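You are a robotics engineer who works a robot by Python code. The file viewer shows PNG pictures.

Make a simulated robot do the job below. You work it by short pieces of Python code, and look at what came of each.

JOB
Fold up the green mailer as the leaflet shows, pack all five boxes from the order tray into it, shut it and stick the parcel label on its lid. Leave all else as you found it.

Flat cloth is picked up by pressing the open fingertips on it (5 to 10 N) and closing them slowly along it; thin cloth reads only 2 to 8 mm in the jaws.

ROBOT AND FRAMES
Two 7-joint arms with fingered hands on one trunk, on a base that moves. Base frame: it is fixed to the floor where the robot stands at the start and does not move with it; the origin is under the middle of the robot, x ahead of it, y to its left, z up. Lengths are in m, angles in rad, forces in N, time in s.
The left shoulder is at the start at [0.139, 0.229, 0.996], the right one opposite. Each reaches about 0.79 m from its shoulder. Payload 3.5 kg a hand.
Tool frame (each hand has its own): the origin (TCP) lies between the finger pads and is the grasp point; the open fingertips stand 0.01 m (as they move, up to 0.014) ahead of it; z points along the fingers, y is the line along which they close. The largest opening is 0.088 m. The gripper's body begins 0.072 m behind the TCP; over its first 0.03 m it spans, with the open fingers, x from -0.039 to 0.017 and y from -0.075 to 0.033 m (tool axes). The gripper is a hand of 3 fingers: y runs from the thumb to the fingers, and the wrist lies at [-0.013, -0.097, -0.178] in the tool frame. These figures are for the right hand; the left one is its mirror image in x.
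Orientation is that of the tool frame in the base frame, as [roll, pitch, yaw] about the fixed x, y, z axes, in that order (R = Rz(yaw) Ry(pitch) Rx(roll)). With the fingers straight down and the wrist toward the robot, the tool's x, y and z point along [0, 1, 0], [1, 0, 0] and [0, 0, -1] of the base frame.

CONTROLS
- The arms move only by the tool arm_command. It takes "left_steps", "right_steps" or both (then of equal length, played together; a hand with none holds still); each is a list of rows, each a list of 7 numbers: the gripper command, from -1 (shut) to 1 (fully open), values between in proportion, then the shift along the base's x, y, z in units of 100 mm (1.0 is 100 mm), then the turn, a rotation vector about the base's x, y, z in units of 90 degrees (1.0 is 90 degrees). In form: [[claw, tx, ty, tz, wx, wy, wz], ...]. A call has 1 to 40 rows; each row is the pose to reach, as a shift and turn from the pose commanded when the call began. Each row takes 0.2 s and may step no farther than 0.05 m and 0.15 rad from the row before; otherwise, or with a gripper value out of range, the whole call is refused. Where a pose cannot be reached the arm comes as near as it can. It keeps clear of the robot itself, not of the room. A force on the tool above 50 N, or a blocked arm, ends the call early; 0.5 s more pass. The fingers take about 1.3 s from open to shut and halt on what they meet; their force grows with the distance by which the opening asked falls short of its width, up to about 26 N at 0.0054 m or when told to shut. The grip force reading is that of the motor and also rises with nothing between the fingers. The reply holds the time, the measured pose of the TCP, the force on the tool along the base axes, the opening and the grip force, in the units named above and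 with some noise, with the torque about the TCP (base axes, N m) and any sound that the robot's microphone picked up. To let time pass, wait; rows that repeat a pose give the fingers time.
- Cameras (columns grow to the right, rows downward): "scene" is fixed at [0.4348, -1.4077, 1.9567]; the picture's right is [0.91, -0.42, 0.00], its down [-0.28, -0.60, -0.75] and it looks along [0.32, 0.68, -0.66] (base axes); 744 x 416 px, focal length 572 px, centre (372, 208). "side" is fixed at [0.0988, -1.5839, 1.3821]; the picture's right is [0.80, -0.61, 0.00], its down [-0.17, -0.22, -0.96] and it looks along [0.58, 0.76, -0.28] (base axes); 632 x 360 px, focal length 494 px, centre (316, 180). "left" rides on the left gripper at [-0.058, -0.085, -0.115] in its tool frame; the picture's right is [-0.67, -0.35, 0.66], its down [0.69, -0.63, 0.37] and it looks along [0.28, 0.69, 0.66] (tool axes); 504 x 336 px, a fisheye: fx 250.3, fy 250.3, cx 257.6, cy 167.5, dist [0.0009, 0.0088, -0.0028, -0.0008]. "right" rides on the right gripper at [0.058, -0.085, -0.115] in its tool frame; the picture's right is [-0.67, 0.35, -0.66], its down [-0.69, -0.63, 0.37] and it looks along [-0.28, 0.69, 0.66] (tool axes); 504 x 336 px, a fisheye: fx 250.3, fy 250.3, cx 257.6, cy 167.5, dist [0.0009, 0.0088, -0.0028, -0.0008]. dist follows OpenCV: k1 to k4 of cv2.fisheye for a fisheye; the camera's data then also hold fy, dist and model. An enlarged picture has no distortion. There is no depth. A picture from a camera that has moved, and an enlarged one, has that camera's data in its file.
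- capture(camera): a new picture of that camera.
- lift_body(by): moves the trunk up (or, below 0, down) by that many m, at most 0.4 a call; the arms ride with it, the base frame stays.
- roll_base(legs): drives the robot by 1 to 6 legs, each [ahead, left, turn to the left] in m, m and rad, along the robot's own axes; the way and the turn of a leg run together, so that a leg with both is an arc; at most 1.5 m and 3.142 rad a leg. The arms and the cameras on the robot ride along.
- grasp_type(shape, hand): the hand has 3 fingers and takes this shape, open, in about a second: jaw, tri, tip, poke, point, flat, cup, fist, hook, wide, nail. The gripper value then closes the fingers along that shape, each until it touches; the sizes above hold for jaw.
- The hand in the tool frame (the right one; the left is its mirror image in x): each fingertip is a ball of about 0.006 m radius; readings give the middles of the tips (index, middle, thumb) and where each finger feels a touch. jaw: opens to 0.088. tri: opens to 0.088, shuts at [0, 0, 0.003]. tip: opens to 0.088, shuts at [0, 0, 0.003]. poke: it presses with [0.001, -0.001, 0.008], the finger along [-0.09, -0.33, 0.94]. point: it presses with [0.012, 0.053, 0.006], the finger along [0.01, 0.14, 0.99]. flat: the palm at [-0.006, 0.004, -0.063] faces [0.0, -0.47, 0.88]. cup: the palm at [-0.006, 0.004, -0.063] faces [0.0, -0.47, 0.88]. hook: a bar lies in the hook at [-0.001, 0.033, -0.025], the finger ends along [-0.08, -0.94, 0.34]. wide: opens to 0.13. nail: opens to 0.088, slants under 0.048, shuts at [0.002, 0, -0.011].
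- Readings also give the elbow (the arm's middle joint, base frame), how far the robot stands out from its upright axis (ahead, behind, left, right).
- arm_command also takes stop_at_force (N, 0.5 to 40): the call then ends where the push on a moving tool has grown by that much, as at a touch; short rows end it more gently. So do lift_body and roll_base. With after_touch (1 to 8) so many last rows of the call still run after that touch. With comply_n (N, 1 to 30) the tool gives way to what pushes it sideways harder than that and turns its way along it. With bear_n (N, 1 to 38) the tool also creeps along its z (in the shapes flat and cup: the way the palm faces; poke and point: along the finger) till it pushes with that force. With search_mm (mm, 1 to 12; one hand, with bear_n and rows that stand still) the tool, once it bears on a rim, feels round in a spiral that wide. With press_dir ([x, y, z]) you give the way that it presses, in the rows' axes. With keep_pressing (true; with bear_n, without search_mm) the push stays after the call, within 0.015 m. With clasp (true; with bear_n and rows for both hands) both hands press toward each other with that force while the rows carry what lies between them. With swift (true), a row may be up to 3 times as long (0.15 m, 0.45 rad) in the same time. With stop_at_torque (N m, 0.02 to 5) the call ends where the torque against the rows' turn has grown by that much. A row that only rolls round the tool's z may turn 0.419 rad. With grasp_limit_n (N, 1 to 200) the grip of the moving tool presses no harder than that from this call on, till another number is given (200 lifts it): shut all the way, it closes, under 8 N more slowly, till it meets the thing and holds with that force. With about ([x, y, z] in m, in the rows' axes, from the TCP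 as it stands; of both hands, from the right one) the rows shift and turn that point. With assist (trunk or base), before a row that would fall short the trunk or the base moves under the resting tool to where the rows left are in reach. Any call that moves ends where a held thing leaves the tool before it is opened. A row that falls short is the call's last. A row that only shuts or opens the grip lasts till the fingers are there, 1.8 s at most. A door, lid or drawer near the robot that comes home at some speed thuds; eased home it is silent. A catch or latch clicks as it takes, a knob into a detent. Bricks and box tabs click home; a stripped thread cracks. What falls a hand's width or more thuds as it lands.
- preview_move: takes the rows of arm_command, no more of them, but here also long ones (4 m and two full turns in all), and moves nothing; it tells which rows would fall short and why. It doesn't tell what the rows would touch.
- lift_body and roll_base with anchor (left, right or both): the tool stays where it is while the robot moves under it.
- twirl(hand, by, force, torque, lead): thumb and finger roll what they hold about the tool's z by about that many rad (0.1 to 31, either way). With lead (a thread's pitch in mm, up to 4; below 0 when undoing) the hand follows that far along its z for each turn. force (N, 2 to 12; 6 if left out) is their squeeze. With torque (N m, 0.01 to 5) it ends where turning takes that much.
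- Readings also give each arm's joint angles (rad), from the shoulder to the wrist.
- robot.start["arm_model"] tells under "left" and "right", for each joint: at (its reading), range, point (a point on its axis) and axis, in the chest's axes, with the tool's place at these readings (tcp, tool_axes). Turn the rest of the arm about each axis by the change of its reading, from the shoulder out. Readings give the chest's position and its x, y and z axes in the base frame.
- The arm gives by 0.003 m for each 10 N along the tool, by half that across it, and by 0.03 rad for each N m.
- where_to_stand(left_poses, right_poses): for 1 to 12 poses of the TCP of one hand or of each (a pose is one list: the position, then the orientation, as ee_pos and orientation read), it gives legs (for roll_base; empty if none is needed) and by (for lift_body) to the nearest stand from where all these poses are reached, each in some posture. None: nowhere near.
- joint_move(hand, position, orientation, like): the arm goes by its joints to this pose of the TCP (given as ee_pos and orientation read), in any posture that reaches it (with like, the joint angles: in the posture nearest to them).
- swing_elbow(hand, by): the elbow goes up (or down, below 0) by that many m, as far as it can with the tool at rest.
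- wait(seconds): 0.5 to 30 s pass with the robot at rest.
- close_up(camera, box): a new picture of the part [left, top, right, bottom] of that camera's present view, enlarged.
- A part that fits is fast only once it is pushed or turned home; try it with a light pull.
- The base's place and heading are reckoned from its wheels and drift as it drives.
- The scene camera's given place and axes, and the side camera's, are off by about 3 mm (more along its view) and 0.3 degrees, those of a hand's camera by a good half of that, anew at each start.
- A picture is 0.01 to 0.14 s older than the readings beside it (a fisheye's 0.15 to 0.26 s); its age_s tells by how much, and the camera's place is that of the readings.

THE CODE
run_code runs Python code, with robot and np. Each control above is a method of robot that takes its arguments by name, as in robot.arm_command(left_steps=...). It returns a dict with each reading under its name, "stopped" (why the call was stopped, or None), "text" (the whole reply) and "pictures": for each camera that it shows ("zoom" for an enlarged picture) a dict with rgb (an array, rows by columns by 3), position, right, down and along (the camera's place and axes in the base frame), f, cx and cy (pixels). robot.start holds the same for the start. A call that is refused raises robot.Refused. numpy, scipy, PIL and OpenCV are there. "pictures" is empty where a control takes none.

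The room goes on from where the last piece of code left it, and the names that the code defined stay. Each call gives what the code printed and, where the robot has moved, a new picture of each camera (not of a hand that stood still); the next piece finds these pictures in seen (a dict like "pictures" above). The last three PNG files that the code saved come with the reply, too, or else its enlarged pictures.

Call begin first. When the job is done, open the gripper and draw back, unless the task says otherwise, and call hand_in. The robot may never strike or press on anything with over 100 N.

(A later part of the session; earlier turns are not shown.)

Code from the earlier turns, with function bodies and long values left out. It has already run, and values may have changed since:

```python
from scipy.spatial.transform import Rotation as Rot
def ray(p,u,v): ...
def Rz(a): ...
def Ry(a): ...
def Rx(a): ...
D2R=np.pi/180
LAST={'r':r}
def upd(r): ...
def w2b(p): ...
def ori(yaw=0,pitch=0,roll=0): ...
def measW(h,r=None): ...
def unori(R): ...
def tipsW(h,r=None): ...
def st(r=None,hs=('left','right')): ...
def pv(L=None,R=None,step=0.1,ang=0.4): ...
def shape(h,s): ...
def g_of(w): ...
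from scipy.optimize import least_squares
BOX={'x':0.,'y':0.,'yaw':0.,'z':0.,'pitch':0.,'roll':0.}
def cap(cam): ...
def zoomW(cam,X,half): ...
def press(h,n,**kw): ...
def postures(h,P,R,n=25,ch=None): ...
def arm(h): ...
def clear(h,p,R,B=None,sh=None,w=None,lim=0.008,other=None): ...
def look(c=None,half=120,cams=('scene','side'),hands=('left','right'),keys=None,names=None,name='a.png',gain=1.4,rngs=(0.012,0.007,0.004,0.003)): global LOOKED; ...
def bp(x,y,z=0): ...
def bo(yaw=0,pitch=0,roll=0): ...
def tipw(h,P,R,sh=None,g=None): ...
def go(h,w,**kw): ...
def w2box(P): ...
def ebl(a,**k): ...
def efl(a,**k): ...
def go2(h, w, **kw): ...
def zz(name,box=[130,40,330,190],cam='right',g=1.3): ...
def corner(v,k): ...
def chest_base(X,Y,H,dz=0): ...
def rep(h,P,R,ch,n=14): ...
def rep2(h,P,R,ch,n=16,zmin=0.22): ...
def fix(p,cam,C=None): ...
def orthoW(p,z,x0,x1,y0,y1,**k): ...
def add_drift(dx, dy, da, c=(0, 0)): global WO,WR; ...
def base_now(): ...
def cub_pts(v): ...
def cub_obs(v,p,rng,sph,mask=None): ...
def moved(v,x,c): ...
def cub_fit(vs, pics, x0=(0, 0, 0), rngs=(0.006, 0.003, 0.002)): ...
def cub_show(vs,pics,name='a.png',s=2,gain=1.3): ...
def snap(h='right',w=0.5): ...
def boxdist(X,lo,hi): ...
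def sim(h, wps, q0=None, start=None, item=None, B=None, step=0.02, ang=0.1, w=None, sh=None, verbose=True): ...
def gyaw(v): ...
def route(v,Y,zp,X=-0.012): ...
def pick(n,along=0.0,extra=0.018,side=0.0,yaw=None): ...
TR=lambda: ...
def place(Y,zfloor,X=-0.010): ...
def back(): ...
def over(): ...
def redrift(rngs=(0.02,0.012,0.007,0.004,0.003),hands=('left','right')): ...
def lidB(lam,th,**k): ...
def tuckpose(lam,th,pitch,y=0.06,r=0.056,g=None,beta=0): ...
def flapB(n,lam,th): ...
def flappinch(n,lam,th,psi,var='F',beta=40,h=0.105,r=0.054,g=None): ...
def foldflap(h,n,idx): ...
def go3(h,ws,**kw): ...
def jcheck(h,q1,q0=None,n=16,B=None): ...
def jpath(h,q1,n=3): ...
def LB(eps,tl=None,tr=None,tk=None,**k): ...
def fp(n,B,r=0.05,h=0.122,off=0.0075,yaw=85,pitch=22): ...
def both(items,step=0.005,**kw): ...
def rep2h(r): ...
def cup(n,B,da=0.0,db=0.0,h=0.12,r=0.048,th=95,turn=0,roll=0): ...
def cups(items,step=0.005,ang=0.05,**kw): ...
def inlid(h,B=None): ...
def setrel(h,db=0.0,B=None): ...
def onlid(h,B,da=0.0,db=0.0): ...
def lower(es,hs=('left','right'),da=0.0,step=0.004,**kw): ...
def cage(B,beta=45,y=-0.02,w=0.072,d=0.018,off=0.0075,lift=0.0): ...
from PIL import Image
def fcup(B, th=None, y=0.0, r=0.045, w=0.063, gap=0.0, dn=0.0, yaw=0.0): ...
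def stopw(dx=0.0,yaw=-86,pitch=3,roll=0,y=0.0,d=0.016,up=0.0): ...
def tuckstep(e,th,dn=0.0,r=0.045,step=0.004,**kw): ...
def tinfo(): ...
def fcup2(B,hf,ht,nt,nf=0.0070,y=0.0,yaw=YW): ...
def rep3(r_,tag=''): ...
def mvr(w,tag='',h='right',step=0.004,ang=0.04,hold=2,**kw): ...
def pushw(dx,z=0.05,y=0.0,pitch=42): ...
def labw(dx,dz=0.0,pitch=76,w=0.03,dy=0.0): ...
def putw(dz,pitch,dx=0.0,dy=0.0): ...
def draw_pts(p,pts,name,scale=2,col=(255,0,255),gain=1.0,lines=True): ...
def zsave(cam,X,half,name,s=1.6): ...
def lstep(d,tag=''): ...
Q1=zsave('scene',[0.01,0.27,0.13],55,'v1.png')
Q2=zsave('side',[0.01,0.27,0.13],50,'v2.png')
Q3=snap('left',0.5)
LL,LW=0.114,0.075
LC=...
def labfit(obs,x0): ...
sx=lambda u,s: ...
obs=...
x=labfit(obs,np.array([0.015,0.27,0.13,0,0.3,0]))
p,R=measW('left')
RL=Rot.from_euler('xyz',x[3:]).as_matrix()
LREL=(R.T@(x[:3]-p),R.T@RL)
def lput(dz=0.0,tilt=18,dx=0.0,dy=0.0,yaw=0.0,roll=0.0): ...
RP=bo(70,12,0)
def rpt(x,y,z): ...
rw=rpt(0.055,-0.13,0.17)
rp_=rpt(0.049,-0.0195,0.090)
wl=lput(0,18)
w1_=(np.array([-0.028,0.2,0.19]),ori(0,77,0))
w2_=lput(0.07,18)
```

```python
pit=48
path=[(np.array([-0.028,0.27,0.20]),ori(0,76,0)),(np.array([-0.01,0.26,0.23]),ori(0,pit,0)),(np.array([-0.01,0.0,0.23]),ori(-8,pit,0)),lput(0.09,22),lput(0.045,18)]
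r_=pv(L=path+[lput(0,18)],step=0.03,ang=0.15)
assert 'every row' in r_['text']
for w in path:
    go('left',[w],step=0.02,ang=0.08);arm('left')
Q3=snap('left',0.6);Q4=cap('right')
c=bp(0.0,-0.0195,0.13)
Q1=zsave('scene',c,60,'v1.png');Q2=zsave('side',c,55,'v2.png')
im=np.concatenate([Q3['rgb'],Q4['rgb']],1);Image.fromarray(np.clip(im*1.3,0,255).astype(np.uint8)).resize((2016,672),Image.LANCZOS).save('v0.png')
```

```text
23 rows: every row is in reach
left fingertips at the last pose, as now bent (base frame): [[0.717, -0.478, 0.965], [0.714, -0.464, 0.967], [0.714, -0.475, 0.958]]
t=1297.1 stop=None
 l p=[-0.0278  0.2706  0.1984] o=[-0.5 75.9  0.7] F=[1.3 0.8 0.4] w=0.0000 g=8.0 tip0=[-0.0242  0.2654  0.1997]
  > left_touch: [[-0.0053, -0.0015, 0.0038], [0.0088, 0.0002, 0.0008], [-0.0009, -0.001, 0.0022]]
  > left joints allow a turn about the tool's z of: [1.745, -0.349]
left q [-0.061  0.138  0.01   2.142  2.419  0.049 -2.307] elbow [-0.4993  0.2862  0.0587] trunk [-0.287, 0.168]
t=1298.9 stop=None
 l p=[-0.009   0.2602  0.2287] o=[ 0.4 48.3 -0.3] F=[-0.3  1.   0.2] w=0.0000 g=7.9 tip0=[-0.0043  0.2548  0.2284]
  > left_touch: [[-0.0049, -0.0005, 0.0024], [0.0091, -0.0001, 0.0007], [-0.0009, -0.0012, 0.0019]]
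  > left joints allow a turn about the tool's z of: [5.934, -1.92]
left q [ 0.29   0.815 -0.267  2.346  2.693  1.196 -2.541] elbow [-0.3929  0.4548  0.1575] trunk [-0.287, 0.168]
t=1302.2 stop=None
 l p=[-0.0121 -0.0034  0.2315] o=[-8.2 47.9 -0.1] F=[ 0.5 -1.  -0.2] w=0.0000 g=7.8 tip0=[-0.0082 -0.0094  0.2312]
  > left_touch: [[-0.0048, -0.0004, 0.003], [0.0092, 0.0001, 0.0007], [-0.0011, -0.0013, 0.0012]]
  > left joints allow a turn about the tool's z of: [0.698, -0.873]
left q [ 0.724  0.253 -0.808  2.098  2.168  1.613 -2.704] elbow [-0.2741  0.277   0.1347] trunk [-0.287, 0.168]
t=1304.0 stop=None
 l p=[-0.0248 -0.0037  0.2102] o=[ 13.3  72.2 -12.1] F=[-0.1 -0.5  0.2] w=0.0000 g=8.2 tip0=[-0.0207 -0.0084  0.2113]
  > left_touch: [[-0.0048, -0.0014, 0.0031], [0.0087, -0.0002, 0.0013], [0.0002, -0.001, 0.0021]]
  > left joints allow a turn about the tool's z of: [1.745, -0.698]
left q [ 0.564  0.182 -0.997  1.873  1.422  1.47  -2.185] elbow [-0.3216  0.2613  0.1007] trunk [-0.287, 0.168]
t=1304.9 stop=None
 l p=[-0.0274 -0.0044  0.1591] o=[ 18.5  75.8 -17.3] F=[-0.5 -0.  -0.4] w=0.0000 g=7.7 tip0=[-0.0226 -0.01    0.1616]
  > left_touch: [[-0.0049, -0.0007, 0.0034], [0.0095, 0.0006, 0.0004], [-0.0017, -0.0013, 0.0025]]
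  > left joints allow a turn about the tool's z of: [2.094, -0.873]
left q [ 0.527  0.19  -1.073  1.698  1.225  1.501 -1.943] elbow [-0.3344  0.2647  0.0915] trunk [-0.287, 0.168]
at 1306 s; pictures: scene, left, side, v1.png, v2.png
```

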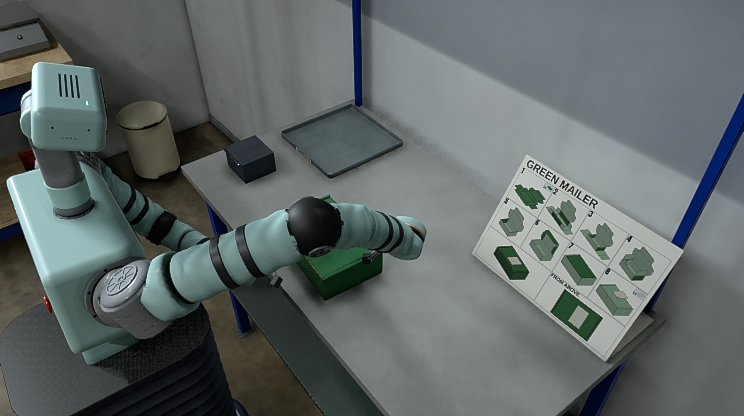

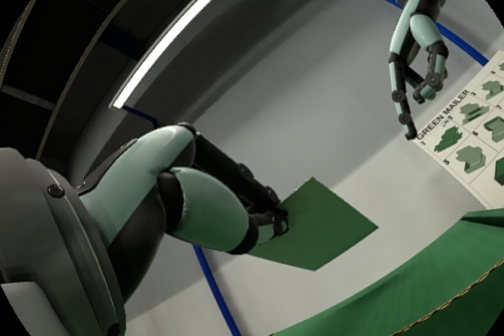

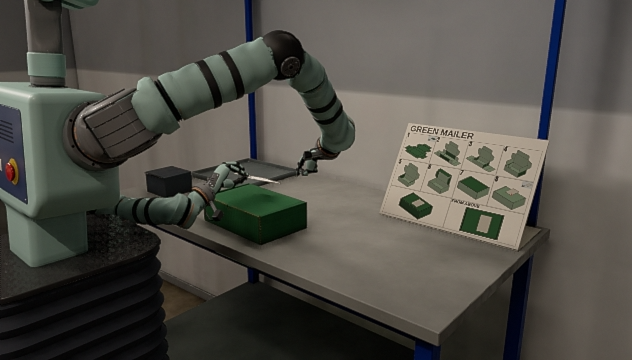

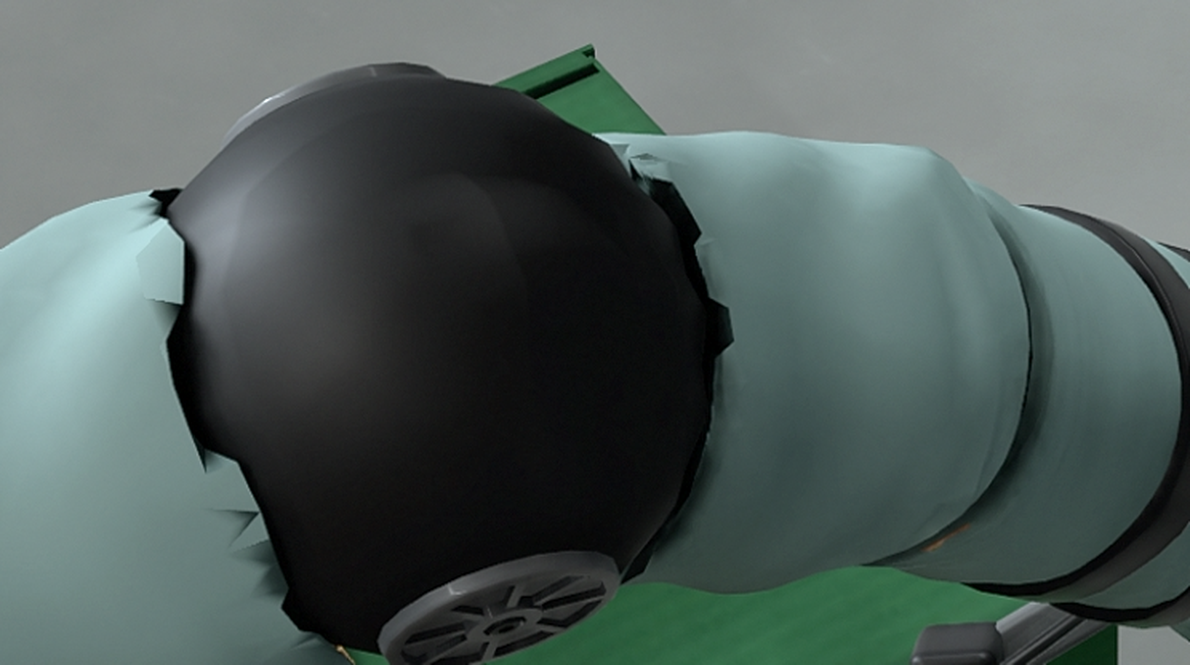

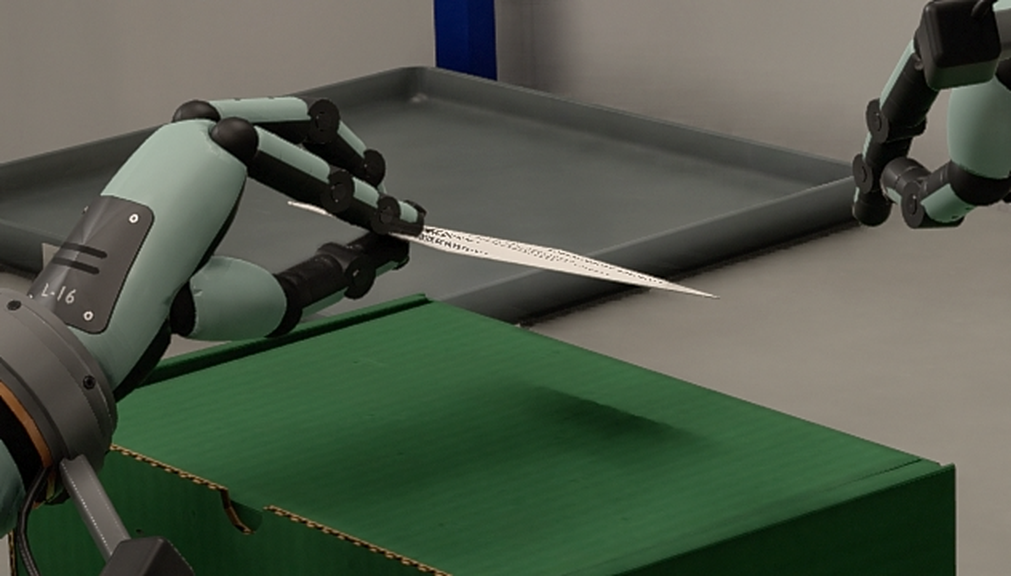

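```python
r_=upd(robot.swing_elbow(hand='right',by=-0.15));st(r_);arm('right')
upd(robot.wait(seconds=0.5))
look(keys='x y yaw',half=100,rngs=(0.005,0.003),name='a.png')
def labnow():
    p,R=measW('left');RL=R@LREL[1];c=p+R@LREL[0];return [RL@LC[k]+c for k in('FL','FR','BR','BL')]
print(np.round([w2box(X) for X in labnow()],4))
c=bp(0.0,-0.0195,0.11)
Q1=zoomW('scene',c,60);Q2=zoomW('side',c,55)
draw_pts(Q1,labnow(),'v1.png',scale=2);draw_pts(Q2,labnow(),'v2.png',scale=2)
```

```text
t=1307.3 stop=None
 l p=[-0.0272 -0.0043  0.1592] o=[ 18.9  76.  -18. ] F=[-0.3  0.5  0.2] w=0.0000 g=8.2 tip0=[-0.0224 -0.0099  0.1617]
 r p=[ 0.0595 -0.1686  0.1565] o=[69.6 12.   0.1] F=[ 0.8 -0.5 -0.1] w=0.0000 g=0.0 tip0=[ 0.0664 -0.1155  0.1678]
  > left_touch: [[-0.0052, -0.0011, 0.0034], [0.0092, 0.001, 0.001], [-0.0008, -0.0011, 0.0028]]
right q [ 1.23   1.077 -1.161  1.401 -1.241  0.963  1.977] elbow [-0.2268 -0.4298  0.3464] trunk [-0.287, 0.168]
fit {'x': '12.0(0.2)', 'y': '12.3(0.2)', 'yaw': '-0.6(0.1)'} n 734 med 0.49
[[-0.0495  0.0204  0.1602]
 [-0.0495 -0.0546  0.1605]
 [ 0.059  -0.0547  0.1253]
 [ 0.0589  0.0203  0.125 ]]
at 1308 s; pictures: scene, side, a.png, v1.png, v2.png
```

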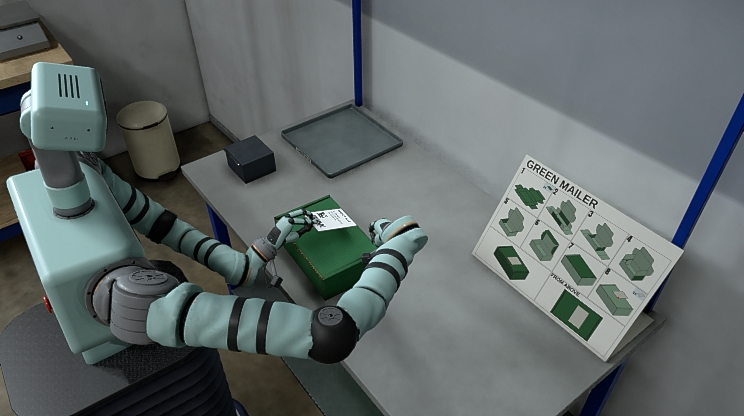

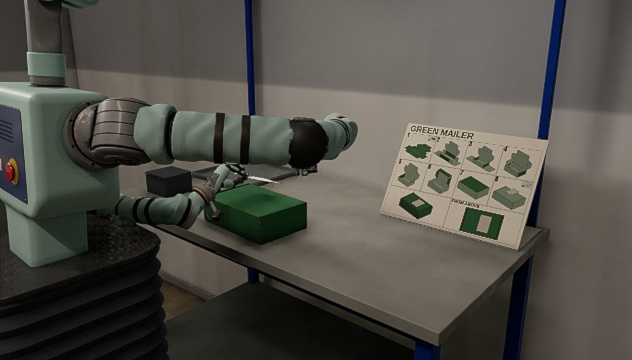

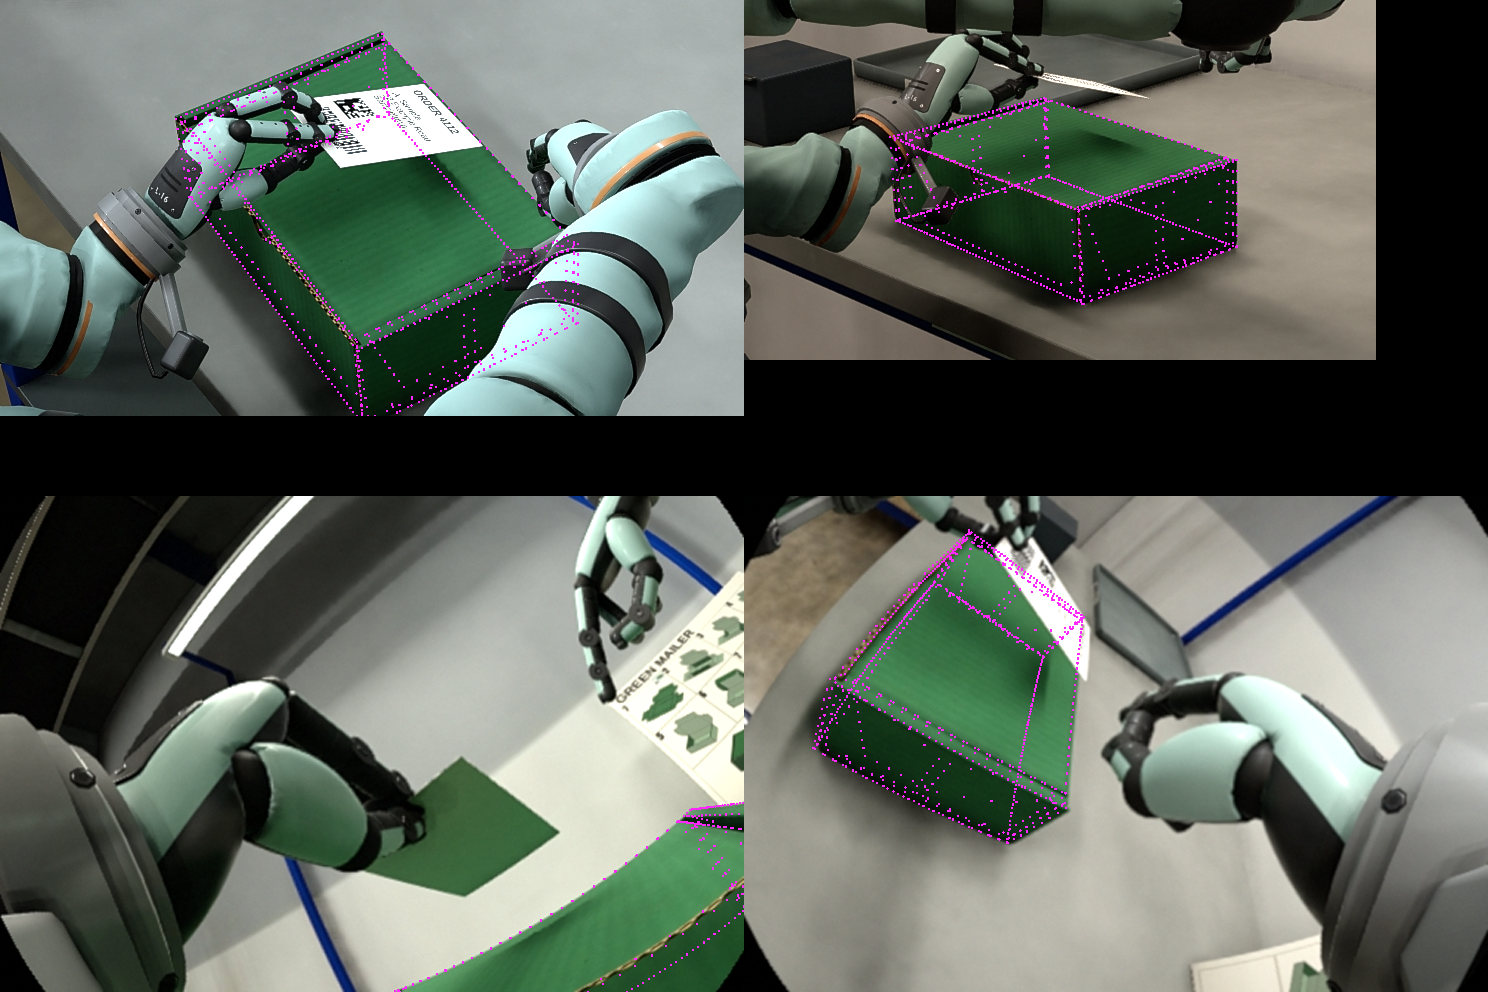

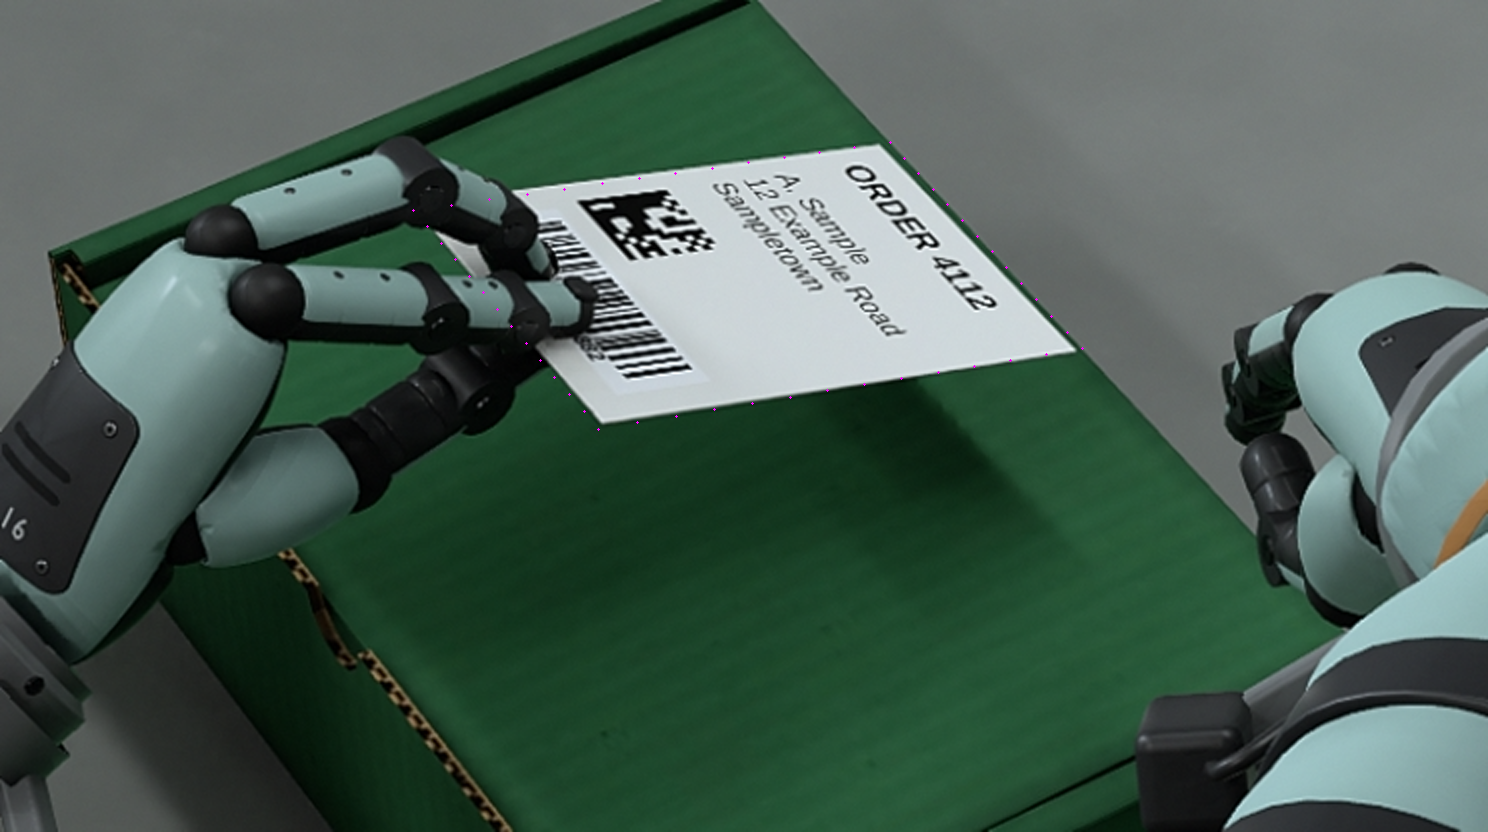

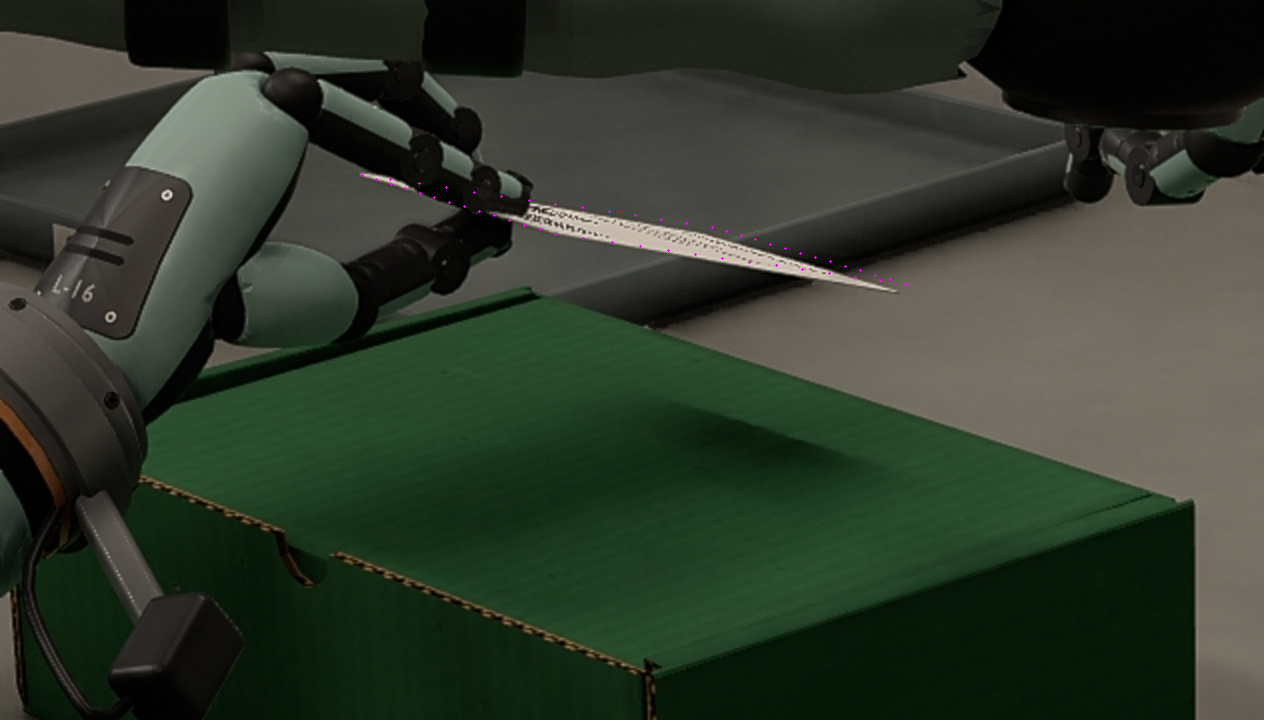

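```python
obs=[(Q1,k,sx(u,2),sx(v,2)) for k,u,v in [('FR',603,423),('BR',1075,350),('BL',879,144)]]+[(Q2,k,sx(u,2),sx(v,2)) for k,u,v in [('BR',898,292),('FL',361,175)]]
p,R=measW('left');x0=np.r_[p+R@LREL[0],Rot.from_matrix(R@LREL[1]).as_euler('xyz')]
x=labfit(obs,x0);print(np.round(x0[:3],4),np.round(np.degrees(x0[3:]),1))
RL=Rot.from_euler('xyz',x[3:]).as_matrix();LREL=(R.T@(x[:3]-p),R.T@RL)
w=lput(0.012,18.5);print(clear('left',*lput(0,18.5)[:2],w=0.0,lim=0.03))
go2('left',[w],step=0.006,ang=0.04,stop_at_force=2.5,hold=2)
c=bp(0.0,-0.0195,0.09)
upd(robot.wait(seconds=0.5))
Q1=zoomW('scene',c,60);Q2=zoomW('side',c,55)
draw_pts(Q1,labnow(),'v1.png',scale=2);draw_pts(Q2,labnow(),'v2.png',scale=2);print(np.round([w2box(X) for X in labnow()],4))
```

```text
label [ 0.0169 -0.0026  0.1411] roll,pitch,yaw [ 0.1 19.4  0.5] res [0.1 0.3 0.1 0.4 0.3]
[ 0.0165 -0.0049  0.1428] [-0.2 18.  -0.6]
{'thumb:front': 13.0, 'thumb:lid': 16.3, 'thumb:tuck': 16.3}
t=1309.7 stop=None
 l p=[-0.0306 -0.0069  0.1265] o=[ 18.   76.6 -18. ] F=[0.5 0.6 0.8] w=0.0000 g=8.1 tip0=[-0.0277 -0.0126  0.128 ]
  > left_mean force: [-0.18, 0.1, 0.1]
  > left_touch: [[-0.0035, -0.0008, 0.0026], [0.0087, -0.0004, 0.0011], [-0.0011, -0.0014, 0.0022]]
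  > right_mean force: [-0.23, 0.19, 0.34]
  > left joints allow a turn about the tool's z of: [2.269, -0.873]
[[-0.0518  0.0185  0.1278]
 [-0.0516 -0.0565  0.1278]
 [ 0.0565 -0.0562  0.0916]
 [ 0.0563  0.0188  0.0916]]
at 1310 s; pictures: scene, left, side, v1.png, v2.png
```

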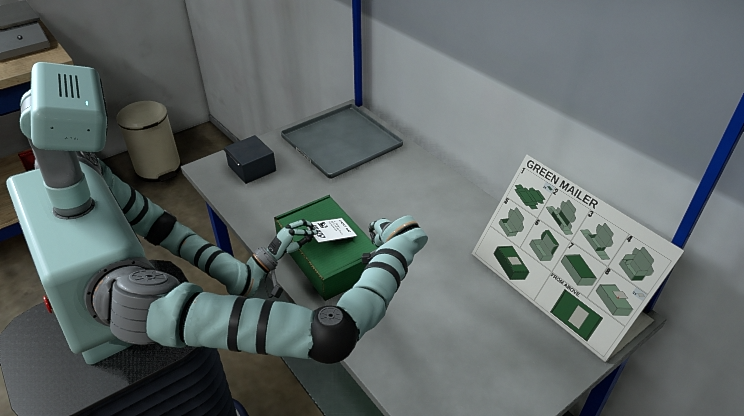

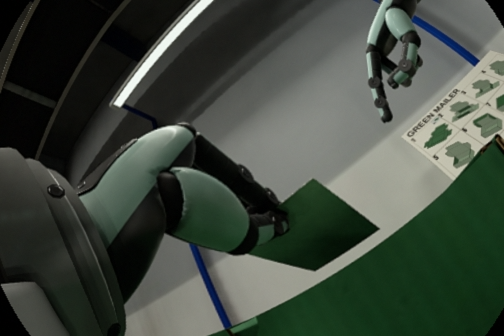

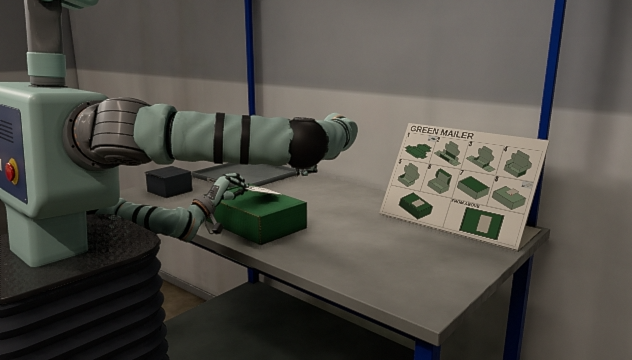

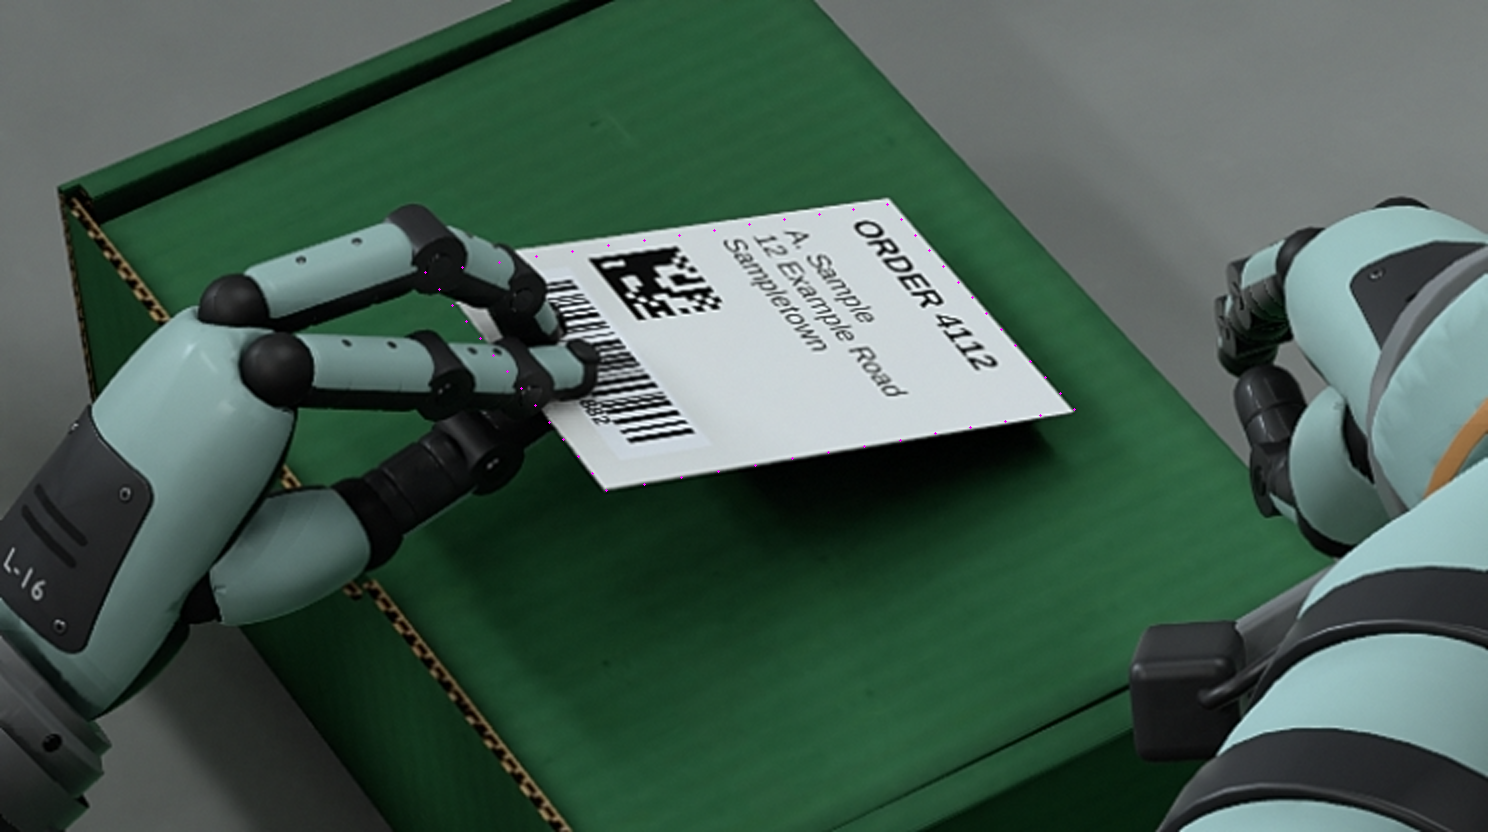

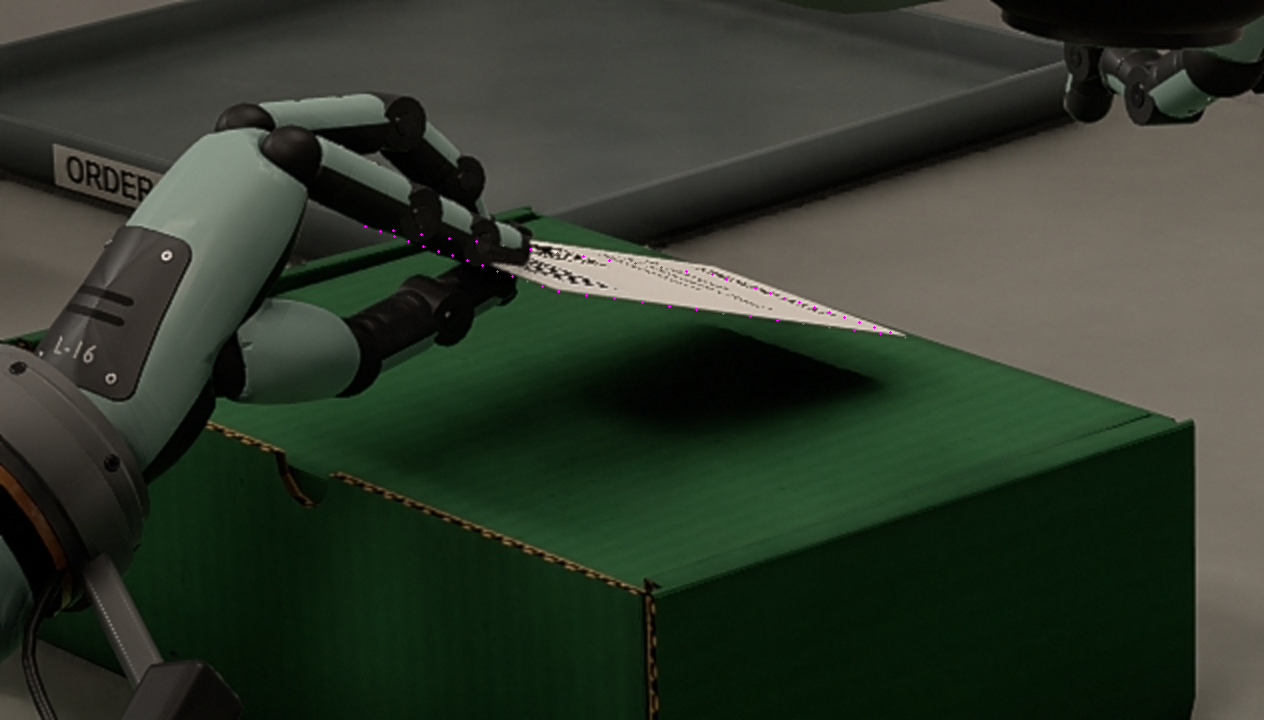

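```python
mvr(lput(0.004,18.5,dx=-0.0005,dy=-0.0005),'dz4',h='left',step=0.004,stop_at_force=2.5)
mvr(lput(-0.003,18.5,dx=-0.0005,dy=-0.0005),'dz-3',h='left',step=0.002,stop_at_force=2.5)
ws=[rpt(0.050,-0.0195,0.135),rpt(0.050,-0.0195,0.102)]
print([clear('right',w[0],w[1],other=True,lim=0.03) for w in ws])
pv(R=ws,step=0.03)
go('right',ws,step=0.015,hold=2);arm('right')
upd(robot.wait(seconds=0.5))
Q1=zoomW('scene',c,60);Q2=zoomW('side',c,55)
tg=[bp(a,b-0.0195,0.080) for a,b in[(-0.057,0.0375),(-0.057,-0.0375),(0.057,-0.0375),(0.057,0.0375)]]
draw_pts(Q1,tg,'v1.png',scale=2);draw_pts(Q2,tg,'v2.png',scale=2);print(w2box(tipsW('right')[0]))
```

```text
dz4 ('l', [0.1, -0.2, 0.1], 0.0, 'TTT') ('r', [0.3, -0.1, 0.2], 0.0, '---') []
dz-3 ('l', [-0.0, -0.2, 0.5], 0.0, 'TTT') ('r', [0.1, -0.3, 0.1], 0.0, '---') []
[{}, {'mid:lid': 29.6, 'thumb:lid': 25.5, 'index:lid': 15.8}]
6 rows: every row is in reach
right fingertips at the last pose, as now bent (base frame): [[0.803, -0.466, 0.954], [0.806, -0.537, 0.989], [0.793, -0.495, 0.97]]
t=1315.9 stop=None
 r p=[ 0.0556 -0.0594  0.091 ] o=[69.6 12.   0. ] F=[0.9 0.4 0.2] w=0.0000 g=0.2 tip0=[ 0.0625 -0.0063  0.1023]
  > left_mean force: [0.03, 0.27, -0.02]
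  > left_touch: [[-0.0036, -0.0014, 0.0032], [0.01, -0.0003, 0.0024], [-0.0007, -0.001, 0.0025]]
  > right_mean force: [0.19, -0.22, -0.38]
  > right joints allow a turn about the tool's z of: [0.0, -1.047]
right q [ 1.241  0.824 -1.274  1.374 -1.382  0.719  2.248] elbow [-0.1943 -0.3715  0.3084] trunk [-0.287, 0.168]
[ 0.0508 -0.018   0.1024]
at 1316 s; pictures: scene, right, left, side, v1.png, v2.png
```

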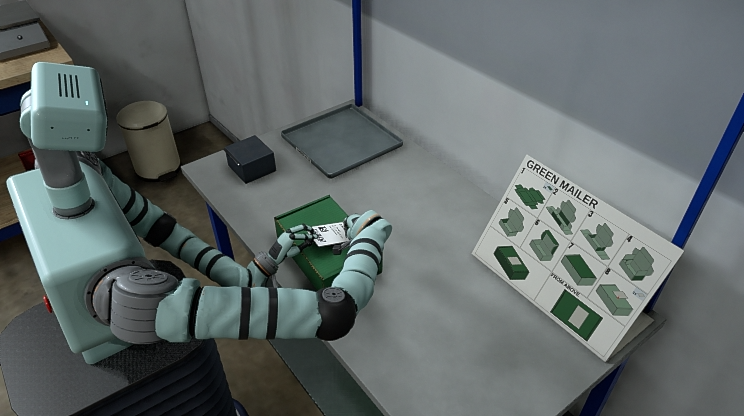

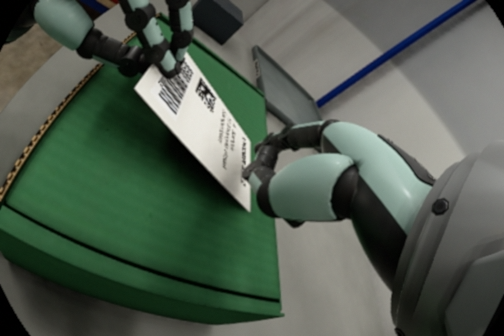

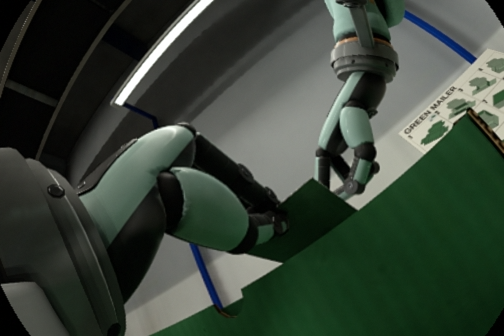

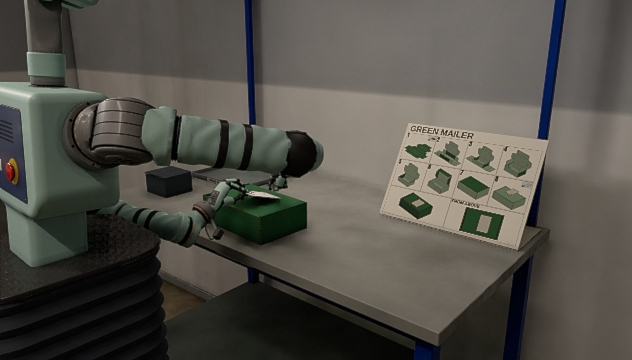

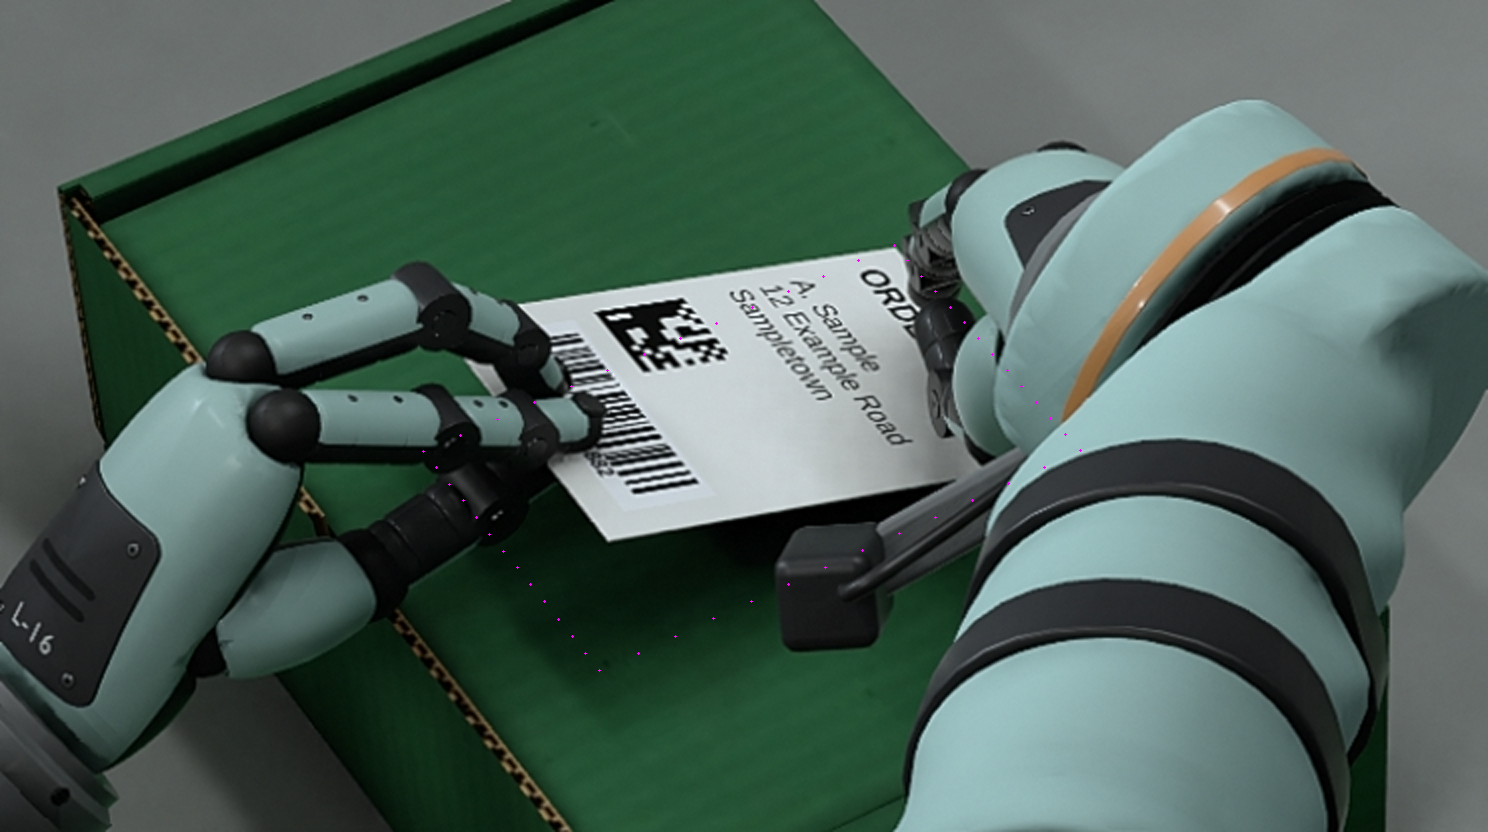

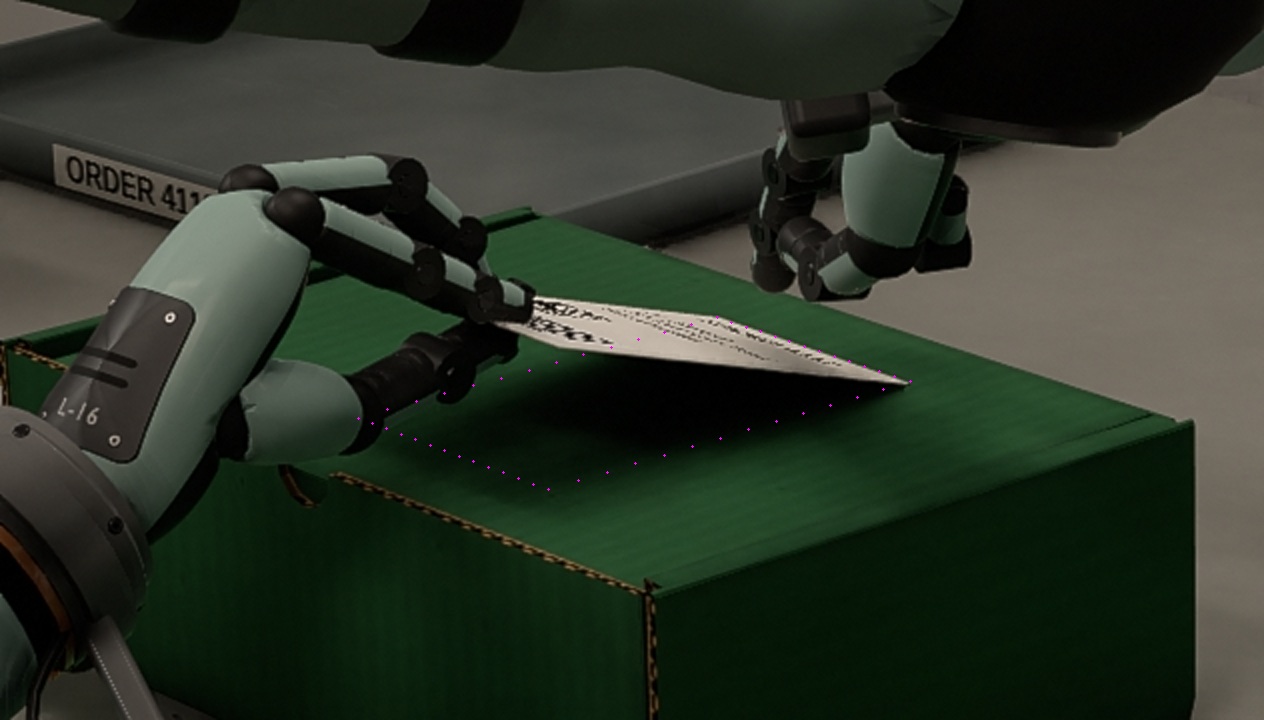

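```python
mvr(rpt(0.0485,-0.0205,0.0915),'near',step=0.003,stop_at_force=2)
r_=press('right',2.5,rows=10)
print(w2box(tipsW('right')[0]));rep3(r_)
Q2=zoomW('side',c,55);draw_pts(Q2,tg,'v2.png',scale=2)
```

```text
near ('l', [-0.1, 0.1, 0.5], 0.0, 'TTT') ('r', [0.0, 0.1, -0.1], 0.0, '---') []
t=1320.4 stop=None
 r p=[ 0.0535 -0.0621  0.076 ] o=[69.  12.1  0.1] F=[-0.3  0.3  1.2] w=0.0807 g=0.1 tip0=[ 0.0624 -0.0101  0.0886]
  > left_mean force: [-0.08, -0.08, -0.12]
  > left_touch: [[-0.0037, -0.0004, 0.0031], [0.009, -0.0006, 0.0023], [0.0003, -0.0016, 0.0018]]
  > right_mean force: [0.25, -0.06, 0.89]
  > right_still pressing with: 2.5
  > right_touch: [[0.013, 0.0517, 0.0027], -, -]
  > right joints allow a turn about the tool's z of: [0.0, -1.047]
[ 0.0507 -0.0219  0.0886]
 ('l', [-0.1, -0.1, -0.1], 0.0, 'TTT') ('r', [0.2, -0.1, 0.9], 0.0807, 'T--') []
at 1320 s; pictures: scene, right, side, v2.png
```

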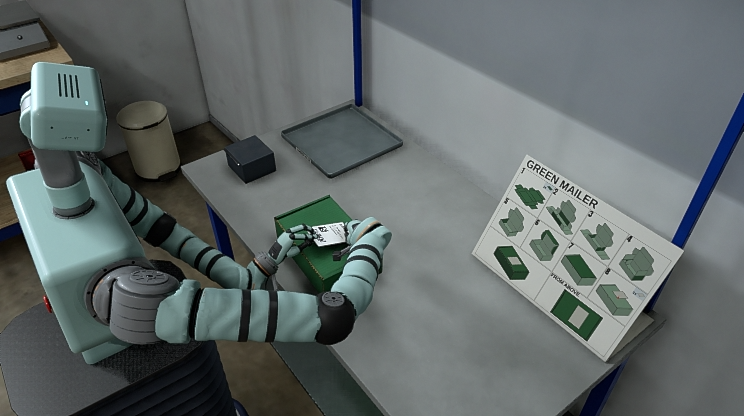

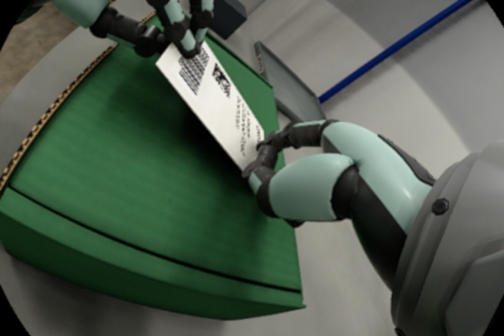

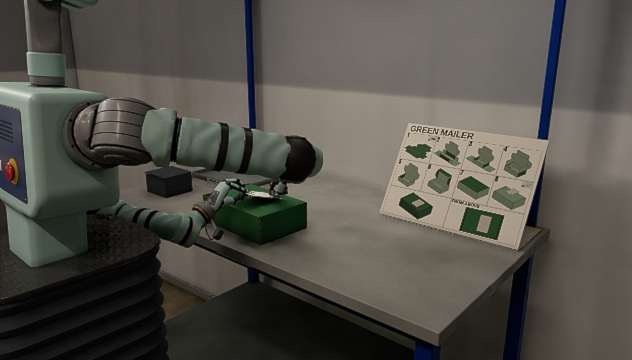

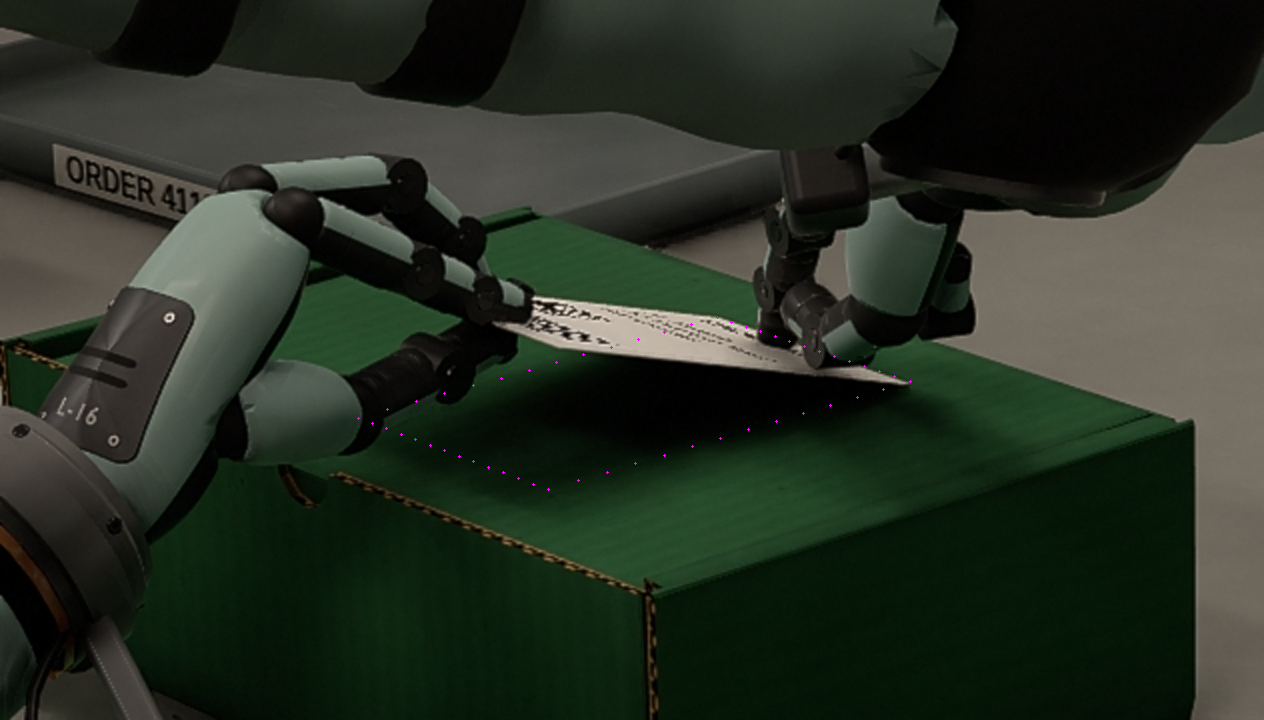

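```python
upd(robot.wait(seconds=1.0));rep3(LAST['r'],'pin')
p,R=measW('left')
mvr((p+[0,0,0.002],R,g_of(0.010)),'open',h='left',step=0.001,hold=4)
print(LAST['r'].get('right_still pressing with'),tipsW('left'))
Q2=zoomW('side',c,55);draw_pts(Q2,tg,'v1.png',scale=2)
mvr((p+[-0.012,0,0.001],R,None),'back1',h='left',step=0.002,hold=2)
print(LAST['r'].get('right_still pressing with'))
Q2=zoomW('side',c,55);draw_pts(Q2,tg,'v2.png',scale=2)
```

```text
pin ('l', [-0.3, 0.0, -0.1], 0.0, 'TTT') ('r', [0.7, 0.2, 2.6], 0.0, 'T--') []
open ('l', [-0.3, 0.1, -0.3], 0.0106, '---') ('r', [0.5, 1.0, 2.2], 0.0806, 'T--') []
2.5 [[-0.0237 -0.0112  0.1238]
 [-0.0255  0.0026  0.1236]
 [-0.0313 -0.0087  0.0991]]
back1 ('l', [-0.1, 0.3, -0.3], 0.0104, '---') ('r', [-0.1, 0.3, 2.2], 0.0806, 'T--') []
2.5
at 1325 s; pictures: scene, left, side, v1.png, v2.png
```

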